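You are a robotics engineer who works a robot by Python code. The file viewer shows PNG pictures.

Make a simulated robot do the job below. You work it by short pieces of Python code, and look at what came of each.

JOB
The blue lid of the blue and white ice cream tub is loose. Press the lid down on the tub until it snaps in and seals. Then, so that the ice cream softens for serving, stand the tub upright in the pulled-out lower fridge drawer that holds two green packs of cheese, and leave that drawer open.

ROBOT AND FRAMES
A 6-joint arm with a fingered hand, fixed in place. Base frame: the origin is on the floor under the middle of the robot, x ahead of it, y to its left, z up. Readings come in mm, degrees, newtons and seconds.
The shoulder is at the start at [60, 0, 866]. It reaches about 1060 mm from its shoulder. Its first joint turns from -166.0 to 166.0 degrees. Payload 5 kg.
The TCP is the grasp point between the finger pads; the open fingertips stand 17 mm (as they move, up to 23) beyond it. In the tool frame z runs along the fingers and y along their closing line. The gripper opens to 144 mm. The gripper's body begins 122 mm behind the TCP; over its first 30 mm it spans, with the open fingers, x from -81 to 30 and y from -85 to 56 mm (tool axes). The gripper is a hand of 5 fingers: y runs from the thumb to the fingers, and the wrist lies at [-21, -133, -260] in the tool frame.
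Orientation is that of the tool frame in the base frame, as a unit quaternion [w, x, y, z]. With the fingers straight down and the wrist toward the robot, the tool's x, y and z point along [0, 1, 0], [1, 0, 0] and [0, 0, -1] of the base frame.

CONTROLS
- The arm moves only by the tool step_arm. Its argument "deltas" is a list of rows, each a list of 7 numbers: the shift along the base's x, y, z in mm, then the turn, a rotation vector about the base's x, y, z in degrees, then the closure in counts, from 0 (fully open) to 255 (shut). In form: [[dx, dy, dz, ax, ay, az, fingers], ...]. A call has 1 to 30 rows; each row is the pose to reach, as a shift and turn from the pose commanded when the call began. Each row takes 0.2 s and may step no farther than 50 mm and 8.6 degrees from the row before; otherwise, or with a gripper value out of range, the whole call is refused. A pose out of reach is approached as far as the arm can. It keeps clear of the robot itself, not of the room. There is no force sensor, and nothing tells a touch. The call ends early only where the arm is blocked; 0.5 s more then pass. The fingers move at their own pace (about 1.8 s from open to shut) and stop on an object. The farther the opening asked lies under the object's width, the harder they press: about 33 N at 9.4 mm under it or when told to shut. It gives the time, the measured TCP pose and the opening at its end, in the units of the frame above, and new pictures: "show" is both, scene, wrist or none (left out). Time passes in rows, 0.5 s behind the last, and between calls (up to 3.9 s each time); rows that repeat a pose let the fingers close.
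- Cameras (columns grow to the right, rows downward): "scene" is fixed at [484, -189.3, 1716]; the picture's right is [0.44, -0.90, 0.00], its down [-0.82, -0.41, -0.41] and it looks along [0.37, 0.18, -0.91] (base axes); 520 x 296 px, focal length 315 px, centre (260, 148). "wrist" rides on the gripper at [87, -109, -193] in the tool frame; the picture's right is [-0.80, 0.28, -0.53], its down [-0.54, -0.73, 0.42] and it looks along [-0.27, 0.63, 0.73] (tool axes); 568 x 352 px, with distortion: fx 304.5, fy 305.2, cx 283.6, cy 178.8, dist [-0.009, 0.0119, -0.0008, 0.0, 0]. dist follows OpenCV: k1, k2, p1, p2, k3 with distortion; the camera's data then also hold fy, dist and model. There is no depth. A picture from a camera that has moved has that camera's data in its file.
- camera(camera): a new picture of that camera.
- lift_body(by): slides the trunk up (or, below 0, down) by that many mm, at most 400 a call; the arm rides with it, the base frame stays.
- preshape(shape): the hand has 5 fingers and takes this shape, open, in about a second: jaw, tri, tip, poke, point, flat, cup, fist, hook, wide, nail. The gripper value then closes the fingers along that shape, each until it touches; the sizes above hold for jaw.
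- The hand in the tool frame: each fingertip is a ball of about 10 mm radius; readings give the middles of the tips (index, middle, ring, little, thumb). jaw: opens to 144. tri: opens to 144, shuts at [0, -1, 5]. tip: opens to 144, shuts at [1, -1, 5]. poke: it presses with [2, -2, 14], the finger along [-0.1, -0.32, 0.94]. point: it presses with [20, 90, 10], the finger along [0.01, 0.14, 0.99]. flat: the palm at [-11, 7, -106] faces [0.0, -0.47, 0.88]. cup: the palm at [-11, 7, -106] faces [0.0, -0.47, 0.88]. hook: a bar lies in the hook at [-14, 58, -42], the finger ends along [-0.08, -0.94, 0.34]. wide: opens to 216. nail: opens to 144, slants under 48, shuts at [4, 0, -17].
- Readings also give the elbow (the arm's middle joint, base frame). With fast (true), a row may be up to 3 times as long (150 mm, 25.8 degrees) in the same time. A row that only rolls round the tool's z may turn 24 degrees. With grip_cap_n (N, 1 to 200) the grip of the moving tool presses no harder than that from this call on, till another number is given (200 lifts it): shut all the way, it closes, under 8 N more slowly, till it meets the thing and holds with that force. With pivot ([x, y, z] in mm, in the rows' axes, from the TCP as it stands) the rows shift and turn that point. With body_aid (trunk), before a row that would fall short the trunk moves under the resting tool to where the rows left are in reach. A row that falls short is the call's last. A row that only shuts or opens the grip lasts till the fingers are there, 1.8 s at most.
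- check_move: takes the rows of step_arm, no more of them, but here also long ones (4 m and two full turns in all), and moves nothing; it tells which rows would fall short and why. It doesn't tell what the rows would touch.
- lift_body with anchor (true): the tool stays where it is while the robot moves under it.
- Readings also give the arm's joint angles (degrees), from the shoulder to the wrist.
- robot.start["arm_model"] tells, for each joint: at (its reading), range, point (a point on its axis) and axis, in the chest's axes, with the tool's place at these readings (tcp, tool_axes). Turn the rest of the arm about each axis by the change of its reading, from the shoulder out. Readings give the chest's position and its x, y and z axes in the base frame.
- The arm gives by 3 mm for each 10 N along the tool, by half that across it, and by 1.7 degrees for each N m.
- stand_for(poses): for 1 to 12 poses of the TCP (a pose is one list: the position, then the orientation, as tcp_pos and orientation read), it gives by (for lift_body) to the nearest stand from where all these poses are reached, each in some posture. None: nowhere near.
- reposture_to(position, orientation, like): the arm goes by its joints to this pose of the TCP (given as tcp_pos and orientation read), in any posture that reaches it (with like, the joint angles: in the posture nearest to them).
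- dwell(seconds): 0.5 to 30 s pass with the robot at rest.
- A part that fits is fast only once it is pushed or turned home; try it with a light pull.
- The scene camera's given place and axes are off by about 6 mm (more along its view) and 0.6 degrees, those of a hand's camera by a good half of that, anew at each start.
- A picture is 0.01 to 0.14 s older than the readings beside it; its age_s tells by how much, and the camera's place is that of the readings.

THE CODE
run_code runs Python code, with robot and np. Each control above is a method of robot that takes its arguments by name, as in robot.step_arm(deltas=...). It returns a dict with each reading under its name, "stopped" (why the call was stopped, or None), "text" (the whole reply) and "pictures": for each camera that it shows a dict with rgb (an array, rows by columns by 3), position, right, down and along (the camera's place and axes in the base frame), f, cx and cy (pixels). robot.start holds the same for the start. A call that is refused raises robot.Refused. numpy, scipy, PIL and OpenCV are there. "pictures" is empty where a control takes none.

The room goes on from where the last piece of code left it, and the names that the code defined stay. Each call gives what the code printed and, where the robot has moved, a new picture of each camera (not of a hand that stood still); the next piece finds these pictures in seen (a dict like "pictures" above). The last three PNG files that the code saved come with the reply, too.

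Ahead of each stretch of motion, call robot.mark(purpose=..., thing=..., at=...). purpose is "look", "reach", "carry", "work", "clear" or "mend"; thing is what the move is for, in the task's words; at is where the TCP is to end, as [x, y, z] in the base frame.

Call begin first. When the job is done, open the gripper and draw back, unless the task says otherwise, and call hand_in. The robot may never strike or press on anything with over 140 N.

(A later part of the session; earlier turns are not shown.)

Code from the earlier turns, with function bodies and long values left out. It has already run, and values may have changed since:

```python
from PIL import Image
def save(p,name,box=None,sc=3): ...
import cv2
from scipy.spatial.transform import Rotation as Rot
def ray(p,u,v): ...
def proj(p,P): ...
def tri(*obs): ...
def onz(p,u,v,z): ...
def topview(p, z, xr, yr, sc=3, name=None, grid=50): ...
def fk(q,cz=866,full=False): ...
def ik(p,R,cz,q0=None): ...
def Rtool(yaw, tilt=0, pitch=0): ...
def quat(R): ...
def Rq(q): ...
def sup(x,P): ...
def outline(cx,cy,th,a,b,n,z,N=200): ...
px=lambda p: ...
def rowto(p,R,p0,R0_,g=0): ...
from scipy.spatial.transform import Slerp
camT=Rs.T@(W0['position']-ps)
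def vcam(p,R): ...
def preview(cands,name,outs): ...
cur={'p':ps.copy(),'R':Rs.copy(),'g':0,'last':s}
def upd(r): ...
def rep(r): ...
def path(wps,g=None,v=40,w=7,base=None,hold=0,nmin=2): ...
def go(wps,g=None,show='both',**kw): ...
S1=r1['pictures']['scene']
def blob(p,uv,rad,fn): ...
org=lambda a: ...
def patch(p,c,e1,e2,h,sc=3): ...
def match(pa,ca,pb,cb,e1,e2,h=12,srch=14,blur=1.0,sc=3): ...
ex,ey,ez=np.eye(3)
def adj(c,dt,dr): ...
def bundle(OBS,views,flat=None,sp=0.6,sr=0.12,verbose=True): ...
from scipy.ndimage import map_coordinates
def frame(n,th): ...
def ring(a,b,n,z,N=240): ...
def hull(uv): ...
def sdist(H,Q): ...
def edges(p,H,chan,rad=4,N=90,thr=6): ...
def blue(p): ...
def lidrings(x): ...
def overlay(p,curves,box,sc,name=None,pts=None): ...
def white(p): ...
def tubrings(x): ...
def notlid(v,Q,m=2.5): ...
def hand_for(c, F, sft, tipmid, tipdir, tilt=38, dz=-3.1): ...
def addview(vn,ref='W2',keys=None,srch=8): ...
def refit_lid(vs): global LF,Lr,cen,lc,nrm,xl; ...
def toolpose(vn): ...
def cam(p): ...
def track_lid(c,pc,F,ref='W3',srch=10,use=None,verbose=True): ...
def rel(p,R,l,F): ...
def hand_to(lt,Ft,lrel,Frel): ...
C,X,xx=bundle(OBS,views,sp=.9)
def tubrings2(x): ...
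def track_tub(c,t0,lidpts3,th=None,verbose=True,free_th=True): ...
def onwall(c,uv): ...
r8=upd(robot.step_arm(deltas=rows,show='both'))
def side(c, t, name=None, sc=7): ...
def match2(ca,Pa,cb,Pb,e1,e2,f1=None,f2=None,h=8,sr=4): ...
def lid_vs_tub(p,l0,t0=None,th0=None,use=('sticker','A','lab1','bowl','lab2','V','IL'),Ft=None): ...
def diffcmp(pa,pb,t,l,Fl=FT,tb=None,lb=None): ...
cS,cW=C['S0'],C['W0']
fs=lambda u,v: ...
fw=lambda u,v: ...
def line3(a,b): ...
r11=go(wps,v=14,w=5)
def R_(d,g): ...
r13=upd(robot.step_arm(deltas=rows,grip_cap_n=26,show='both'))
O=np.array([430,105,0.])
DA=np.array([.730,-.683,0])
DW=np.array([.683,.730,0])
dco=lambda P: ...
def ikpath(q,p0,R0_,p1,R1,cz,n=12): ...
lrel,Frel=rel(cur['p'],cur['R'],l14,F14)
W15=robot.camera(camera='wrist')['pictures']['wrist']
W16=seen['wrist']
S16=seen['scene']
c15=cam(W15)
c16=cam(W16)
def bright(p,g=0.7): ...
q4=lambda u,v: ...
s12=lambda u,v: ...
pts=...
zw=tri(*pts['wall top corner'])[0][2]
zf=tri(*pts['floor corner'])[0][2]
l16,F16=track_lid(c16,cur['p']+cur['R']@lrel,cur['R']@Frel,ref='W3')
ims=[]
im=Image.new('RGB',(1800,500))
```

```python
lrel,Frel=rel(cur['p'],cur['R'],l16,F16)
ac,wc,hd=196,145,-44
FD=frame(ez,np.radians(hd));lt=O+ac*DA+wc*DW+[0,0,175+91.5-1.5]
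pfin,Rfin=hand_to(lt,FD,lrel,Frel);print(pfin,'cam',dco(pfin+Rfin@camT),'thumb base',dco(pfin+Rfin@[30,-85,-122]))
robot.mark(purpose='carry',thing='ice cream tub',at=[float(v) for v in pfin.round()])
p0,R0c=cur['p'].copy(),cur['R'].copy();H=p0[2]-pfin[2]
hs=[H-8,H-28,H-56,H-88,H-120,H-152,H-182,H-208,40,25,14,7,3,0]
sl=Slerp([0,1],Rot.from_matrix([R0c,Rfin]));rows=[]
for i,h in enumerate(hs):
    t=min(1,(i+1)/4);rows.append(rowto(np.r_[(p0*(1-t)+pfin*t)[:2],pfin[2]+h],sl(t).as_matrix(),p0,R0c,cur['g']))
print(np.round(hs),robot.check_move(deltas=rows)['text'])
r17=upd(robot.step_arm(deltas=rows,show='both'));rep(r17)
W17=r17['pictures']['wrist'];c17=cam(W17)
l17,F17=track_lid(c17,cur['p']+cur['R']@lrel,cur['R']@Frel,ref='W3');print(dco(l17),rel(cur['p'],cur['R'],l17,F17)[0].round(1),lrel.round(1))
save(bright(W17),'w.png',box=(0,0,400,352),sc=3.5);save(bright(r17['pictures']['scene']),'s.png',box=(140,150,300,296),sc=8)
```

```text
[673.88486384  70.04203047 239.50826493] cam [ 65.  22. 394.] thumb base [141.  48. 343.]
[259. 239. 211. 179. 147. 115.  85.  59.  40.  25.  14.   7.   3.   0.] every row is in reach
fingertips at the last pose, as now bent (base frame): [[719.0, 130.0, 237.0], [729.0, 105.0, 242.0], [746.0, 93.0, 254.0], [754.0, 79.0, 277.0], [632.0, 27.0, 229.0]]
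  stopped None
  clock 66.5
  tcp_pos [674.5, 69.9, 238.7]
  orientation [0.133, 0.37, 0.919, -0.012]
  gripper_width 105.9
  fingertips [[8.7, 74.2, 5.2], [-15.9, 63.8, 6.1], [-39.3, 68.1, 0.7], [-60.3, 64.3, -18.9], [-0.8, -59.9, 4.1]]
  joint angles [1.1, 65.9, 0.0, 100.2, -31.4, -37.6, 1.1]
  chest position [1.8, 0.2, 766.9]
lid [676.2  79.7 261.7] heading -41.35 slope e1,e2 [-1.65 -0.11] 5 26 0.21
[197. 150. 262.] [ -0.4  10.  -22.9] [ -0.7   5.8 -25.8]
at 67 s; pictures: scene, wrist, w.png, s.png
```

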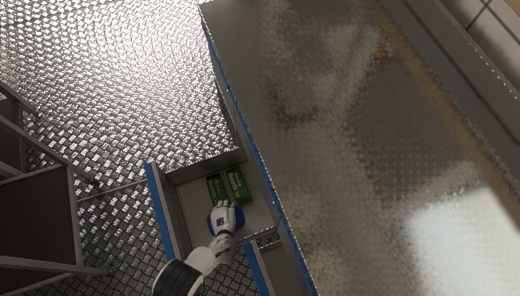

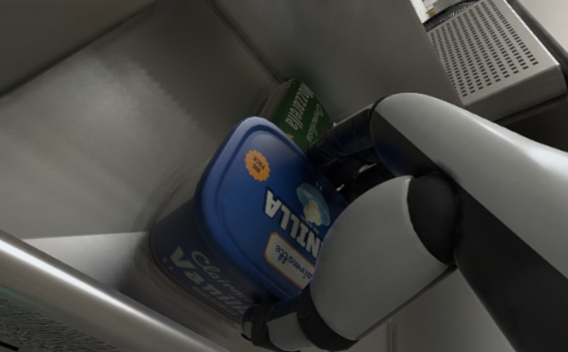

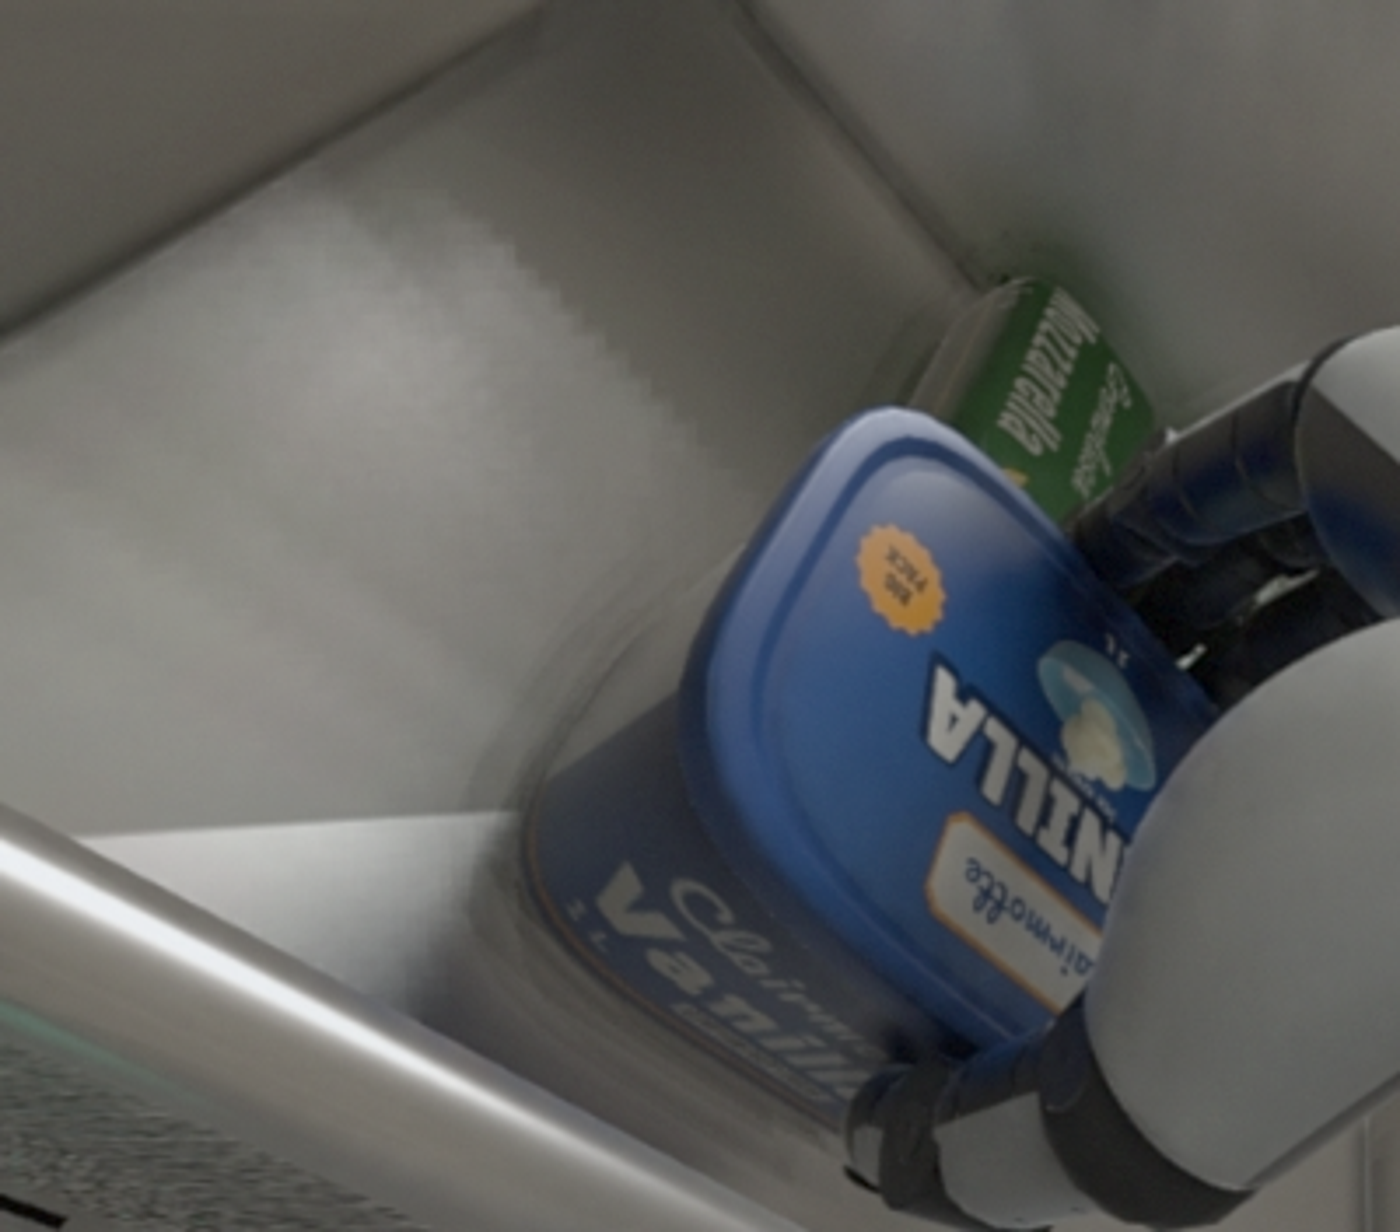

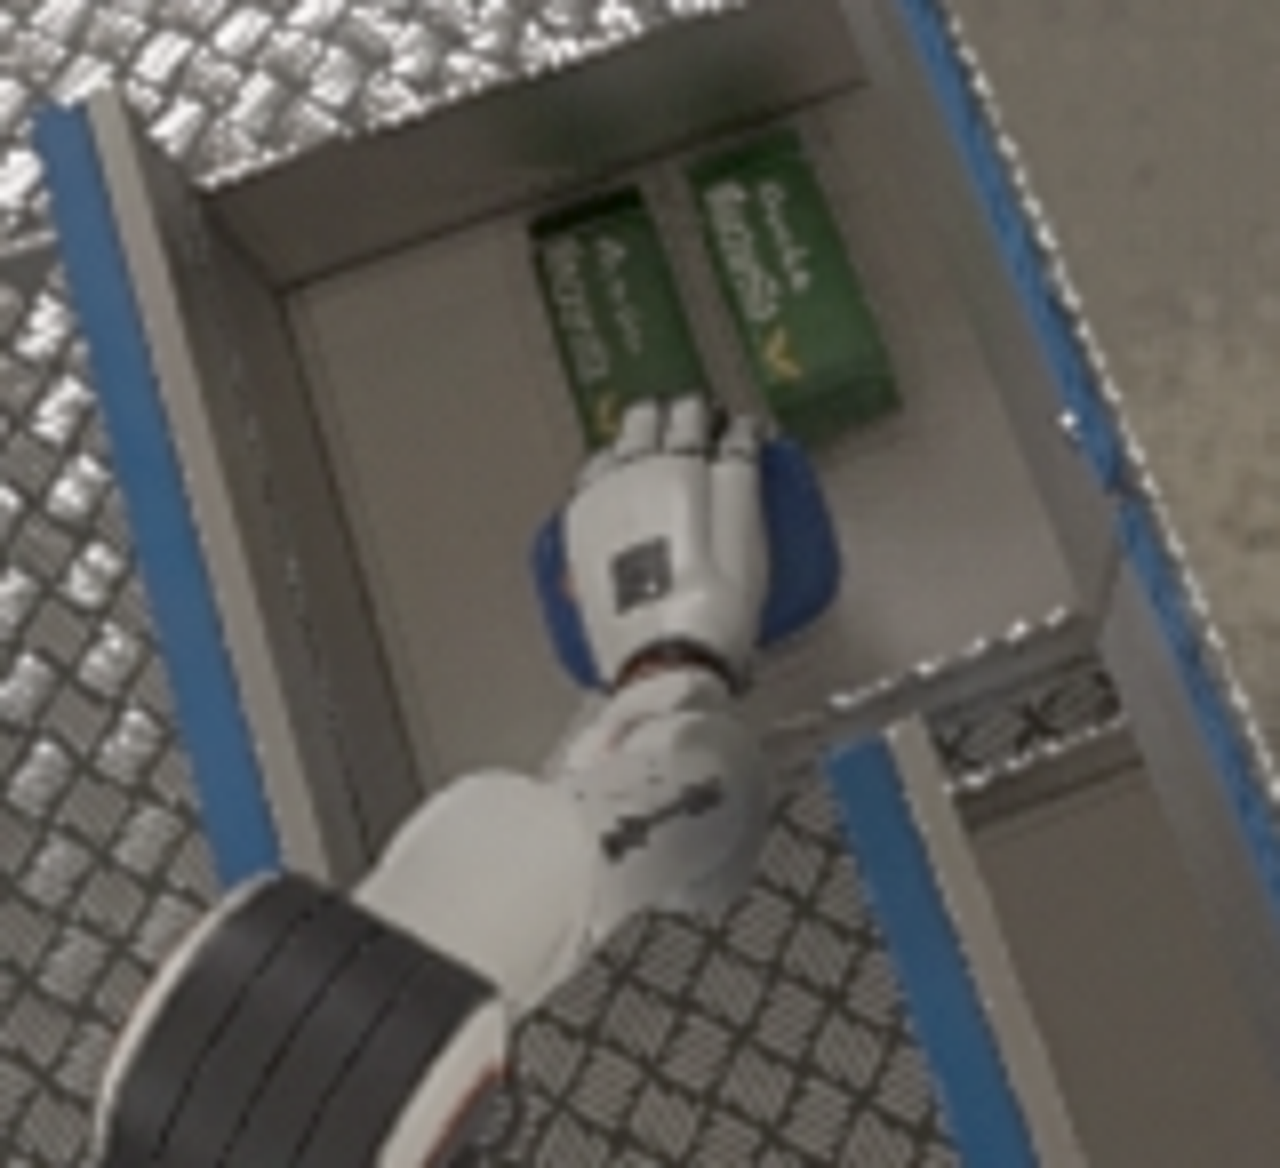

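```python
W17=seen['wrist'];c17=cam(W17)
q35=lambda u,v:(u/3.5,v/3.5)
def darkline(c,a,b,n=15,rad=3,edge=False):
    g=cv2.GaussianBlur(np.asarray(c['rgb']).astype(np.float32).mean(2),(0,0),.7);a,b=np.array(a),np.array(b);t=(b-a)/np.linalg.norm(b-a);nn=np.array([-t[1],t[0]]);out=[];ds=np.arange(-rad,rad,.1)
    for f in np.linspace(.05,.95,n):
        p=a+(b-a)*f;pr=np.mean([map_coordinates(g,((p+k*t+ds[:,None]*nn-.5)[:,::-1]).T,order=3,mode='nearest') for k in(-2,-1,0,1,2)],0)
        out.append(p+nn*ds[np.argmax(abs(np.gradient(pr))) if edge else np.argmin(pr)])
    return out
LN={'front':[(c15,darkline(c15,q4(0,783),q4(165,650))),(c16,darkline(c16,q4(0,645),q4(420,330))),(c17,darkline(c17,q35(0,335),q35(480,45)))],
'far':[(c15,darkline(c15,q4(180,652),q4(385,793))),(c16,darkline(c16,q4(440,335),q4(700,567))),(c17,darkline(c17,q35(745,12),q35(975,280)))],
'shadow':[(c15,darkline(c15,q4(0,1185),q4(110,1172),edge=True)),(c16,darkline(c16,q4(0,1105),q4(380,1057),edge=True)),(c17,darkline(c17,q35(90,836),q35(480,813),edge=True))]}
for k,v in LN.items():
    best=[]
    for z in np.arange(150,200,.5):
        Pz=np.array([onz(c,*u,z)[:2] for c,us in v for u in us]);best.append((np.linalg.svd(Pz-Pz.mean(0))[1][1]/np.sqrt(len(Pz)),z))
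    print(k,min(best))
print('sticker',blob(W16,(258,166),17,org),blob(W17,(258,166),17,org))
```

```text
front (np.float64(0.13221692508099883), np.float64(166.0))
far (np.float64(0.6308752903990809), np.float64(164.0))
shadow (np.float64(0.331006091422492), np.float64(171.0))
sticker (np.float64(257.7067514465175), np.float64(165.6684458058727)) (np.float64(257.45381993379436), np.float64(165.64732391596473))
at 67 s; pictures: none, as the robot has not moved
```

```python
g=cur['g']
r18=upd(robot.step_arm(deltas=[[0,0,-3,0,0,0,g],[0,0,-6,0,0,0,g],[0,0,-9,0,0,0,g]],show='both'));rep(r18)
W18=r18['pictures']['wrist'];c18=cam(W18)
print('sticker',blob(W18,(258,166),17,org))
# how far the camera really sank, from the floor's edges
for k,(a,b,e) in {'front':((0,335),(480,45),False),'shadow':((90,836),(480,813),True)}.items():
    P0=[onz(c17,*u,167) for u in LN[k][2][1]];uv=proj(c18,np.array(P0));us=darkline(c18,uv[0],uv[-1],edge=e,rad=4)
    best=[]
    for z in np.arange(155,180,.25):
        Pz=np.array([p[:2] for p in P0]+[onz(c18,*u,z)[:2] for u in us]);best.append((np.linalg.svd(Pz-Pz.mean(0))[1][1],z))
    print(k,'camera lower than read by',min(best)[1]-167)
a=overlay(bright(W17),[],(100,100,340,352),3.6);b=overlay(bright(W18),[],(100,100,340,352),3.6)
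im=Image.new('RGB',(a.width*2,a.height));im.paste(a,(0,0));im.paste(b,(a.width,0));im.save('t.png')
```

```text
stopped None
  clock 67.3
  tcp_pos [675.6, 70.9, 229.5]
  orientation [0.133, 0.37, 0.92, -0.012]
  gripper_width 105.8
  fingertips [[8.7, 74.2, 5.2], [-15.9, 63.8, 6.1], [-39.3, 68.1, 0.7], [-60.3, 64.3, -18.9], [-0.8, -59.9, 4.1]]
  joint angles [1.1, 67.3, 0.0, 99.0, -31.3, -37.7, 1.0]
  chest position [1.7, 0.2, 767.0]
sticker (np.float64(258.17805199078646), np.float64(165.5855544587035))
front camera lower than read by -4.75
shadow camera lower than read by -3.5
at 67 s; pictures: scene, wrist, t.png
```

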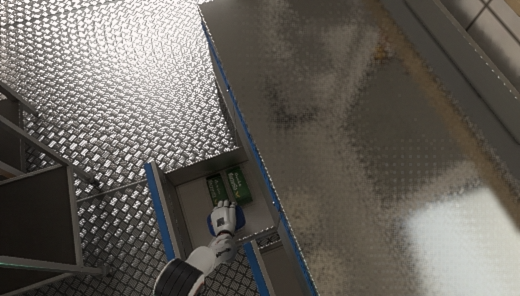

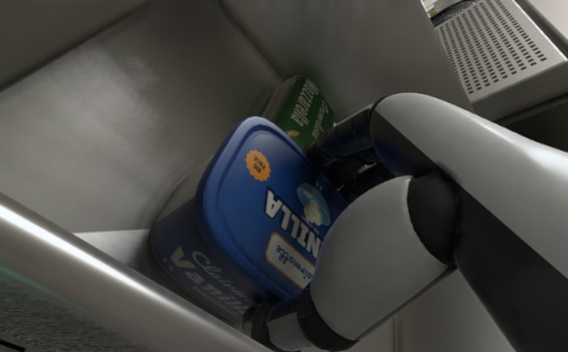

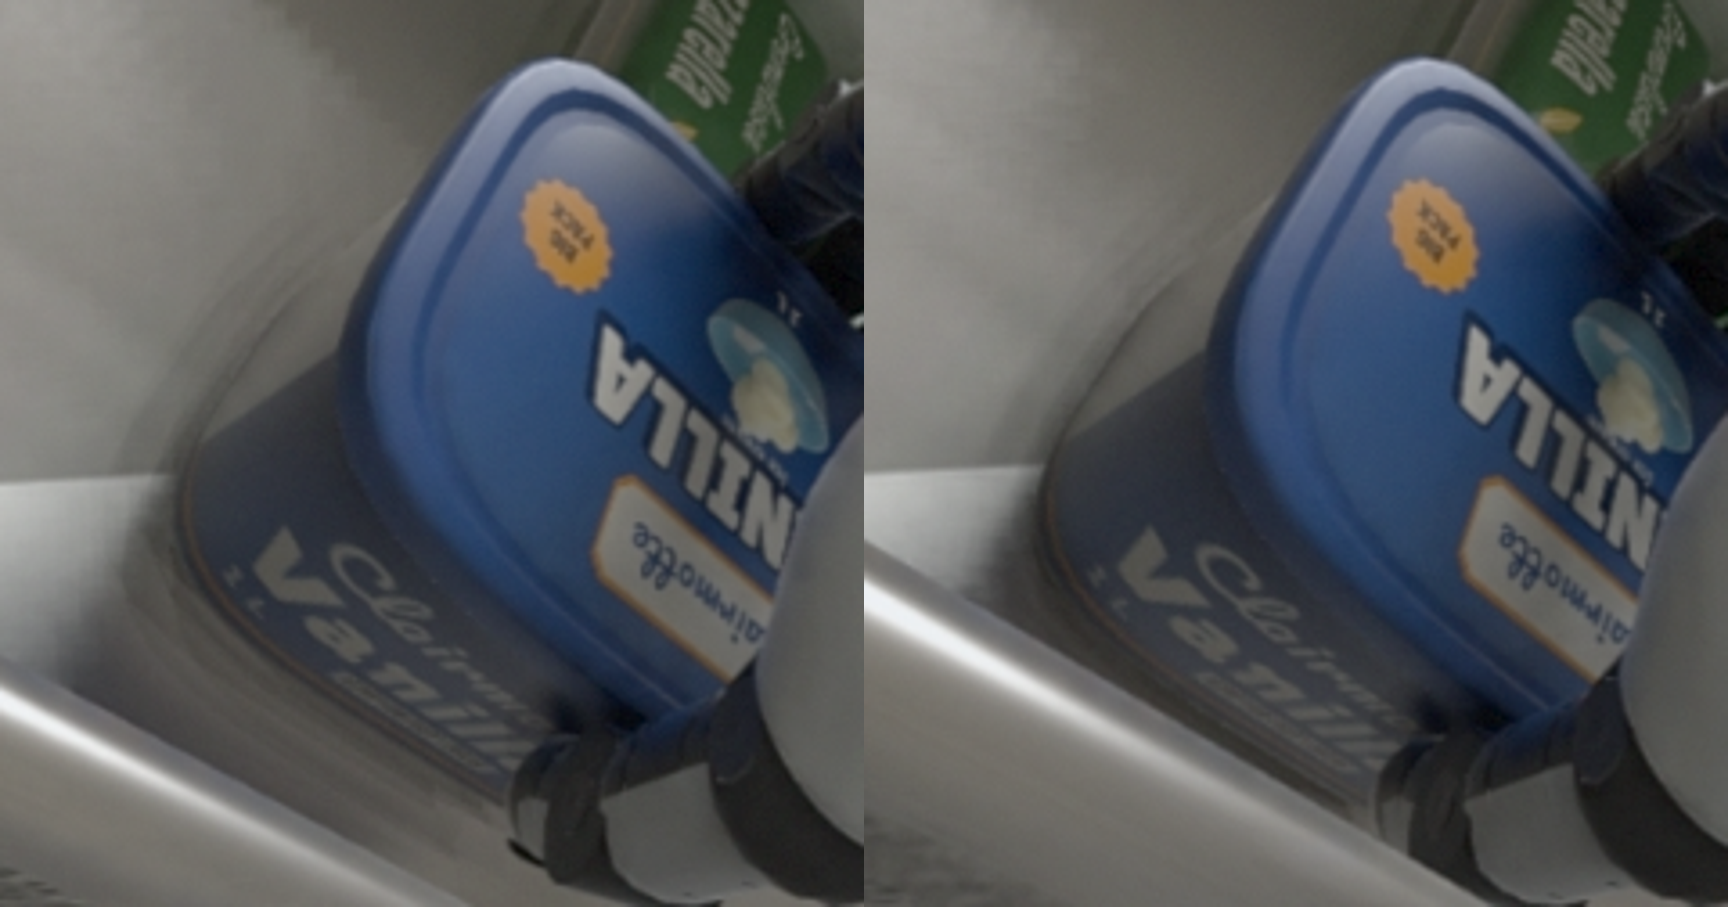

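```python
robot.mark(purpose='clear',thing='ice cream tub',at=[660,62,560])
cur['g']=5
p0=cur['p'].copy()
rows=[[0,0,0,0,0,0,5]]+path([(p0+[0,0,60],cur['R']),(p0+[0,0,220],cur['R']),(p0+[-15,-5,330],cur['R'])],v=32)
print(robot.check_move(deltas=rows)['text'])
r19=upd(robot.step_arm(deltas=rows,show='both'));rep(r19)
save(bright(r19['pictures']['wrist']),'w.png',sc=2.8);save(bright(r19['pictures']['scene']),'s.png',box=(140,150,300,296),sc=8)
```

```text
every row is in reach
fingertips at the last pose, as now bent (base frame): [[704.0, 125.0, 558.0], [715.0, 100.0, 563.0], [732.0, 88.0, 575.0], [739.0, 74.0, 598.0], [619.0, 22.0, 551.0]]
  stopped None
  clock 71.7
  tcp_pos [659.4, 66.5, 559.2]
  orientation [0.134, 0.37, 0.919, -0.011]
  gripper_width 139.3
  fingertips [[7.8, 77.0, 6.8], [-15.3, 81.0, 5.9], [-38.8, 80.9, 0.0], [-59.9, 74.7, -23.6], [-0.4, -82.4, 2.2]]
  joint angles [1.8, 20.0, 0.0, 118.1, -90.5, -24.6, 58.0]
  chest position [1.2, 0.1, 766.9]
at 72 s; pictures: scene, wrist, w.png, s.png
```

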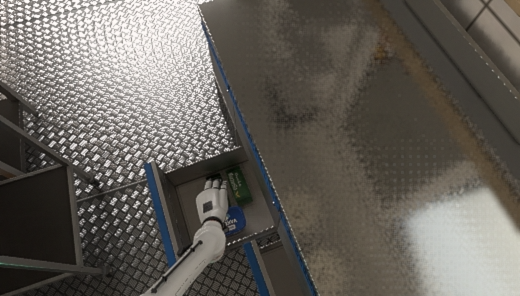

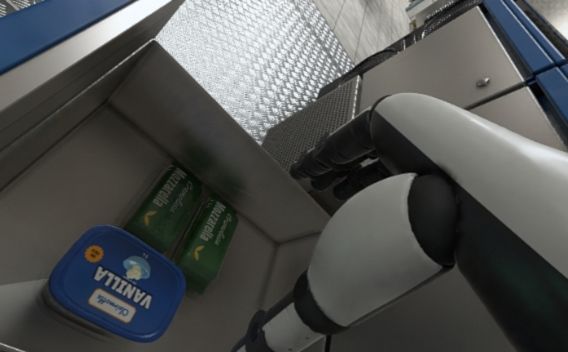

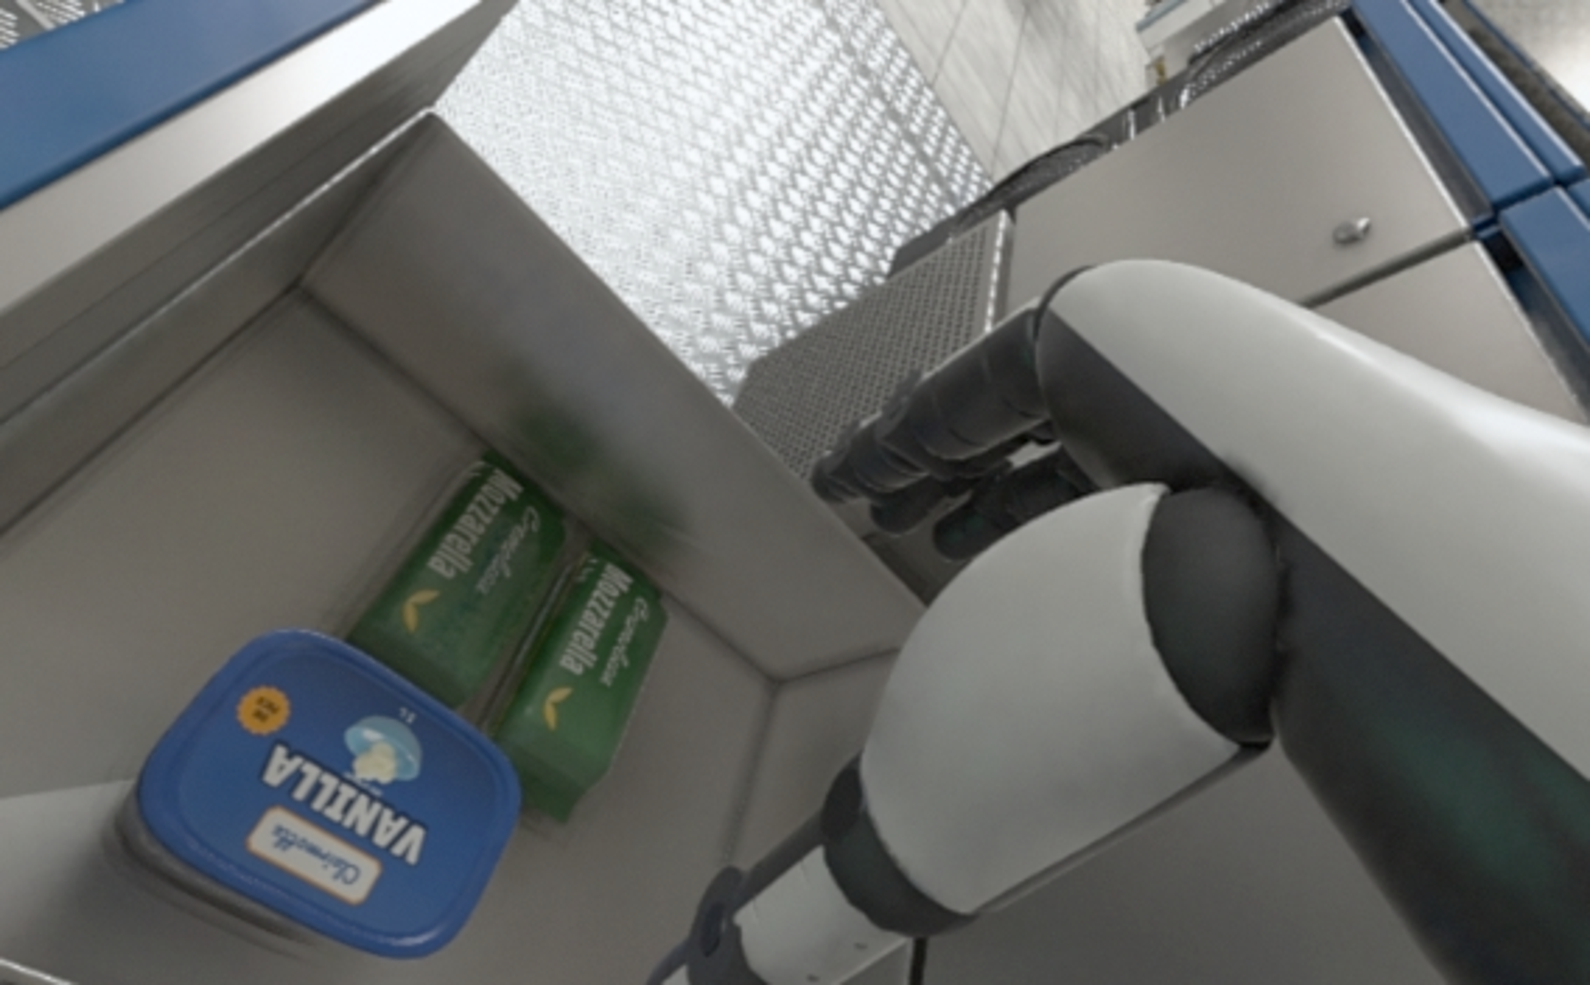

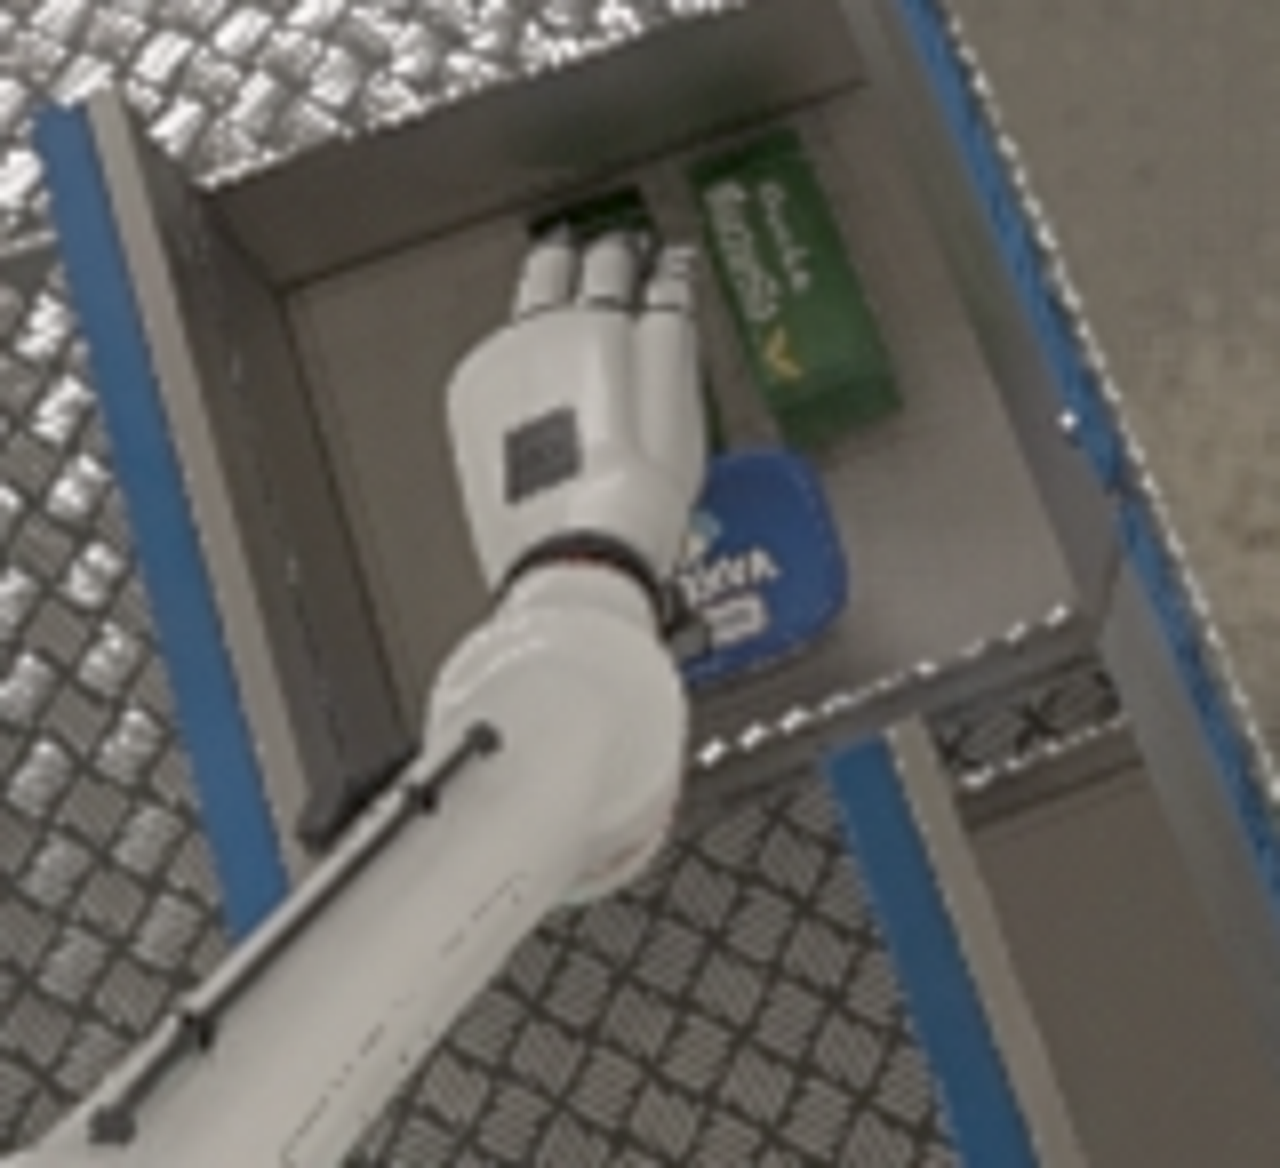

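```python
c19=cam(seen['wrist'])
l19,F19=track_lid(c19,O+196*DA+145*DW+[0,0,257],FD,ref='W1');print(dco(l19),'bottom',l19[2]-91.5)
```

```text
lid [673.6  72.9 255.4] heading -44.53 slope e1,e2 [ 0.59 -0.7 ] 7 120 0.11
[200. 143. 255.] bottom 163.8517431290131
at 72 s; pictures: none, as the robot has not moved
```

Request:
hand_in()

```text
Handed in.
```

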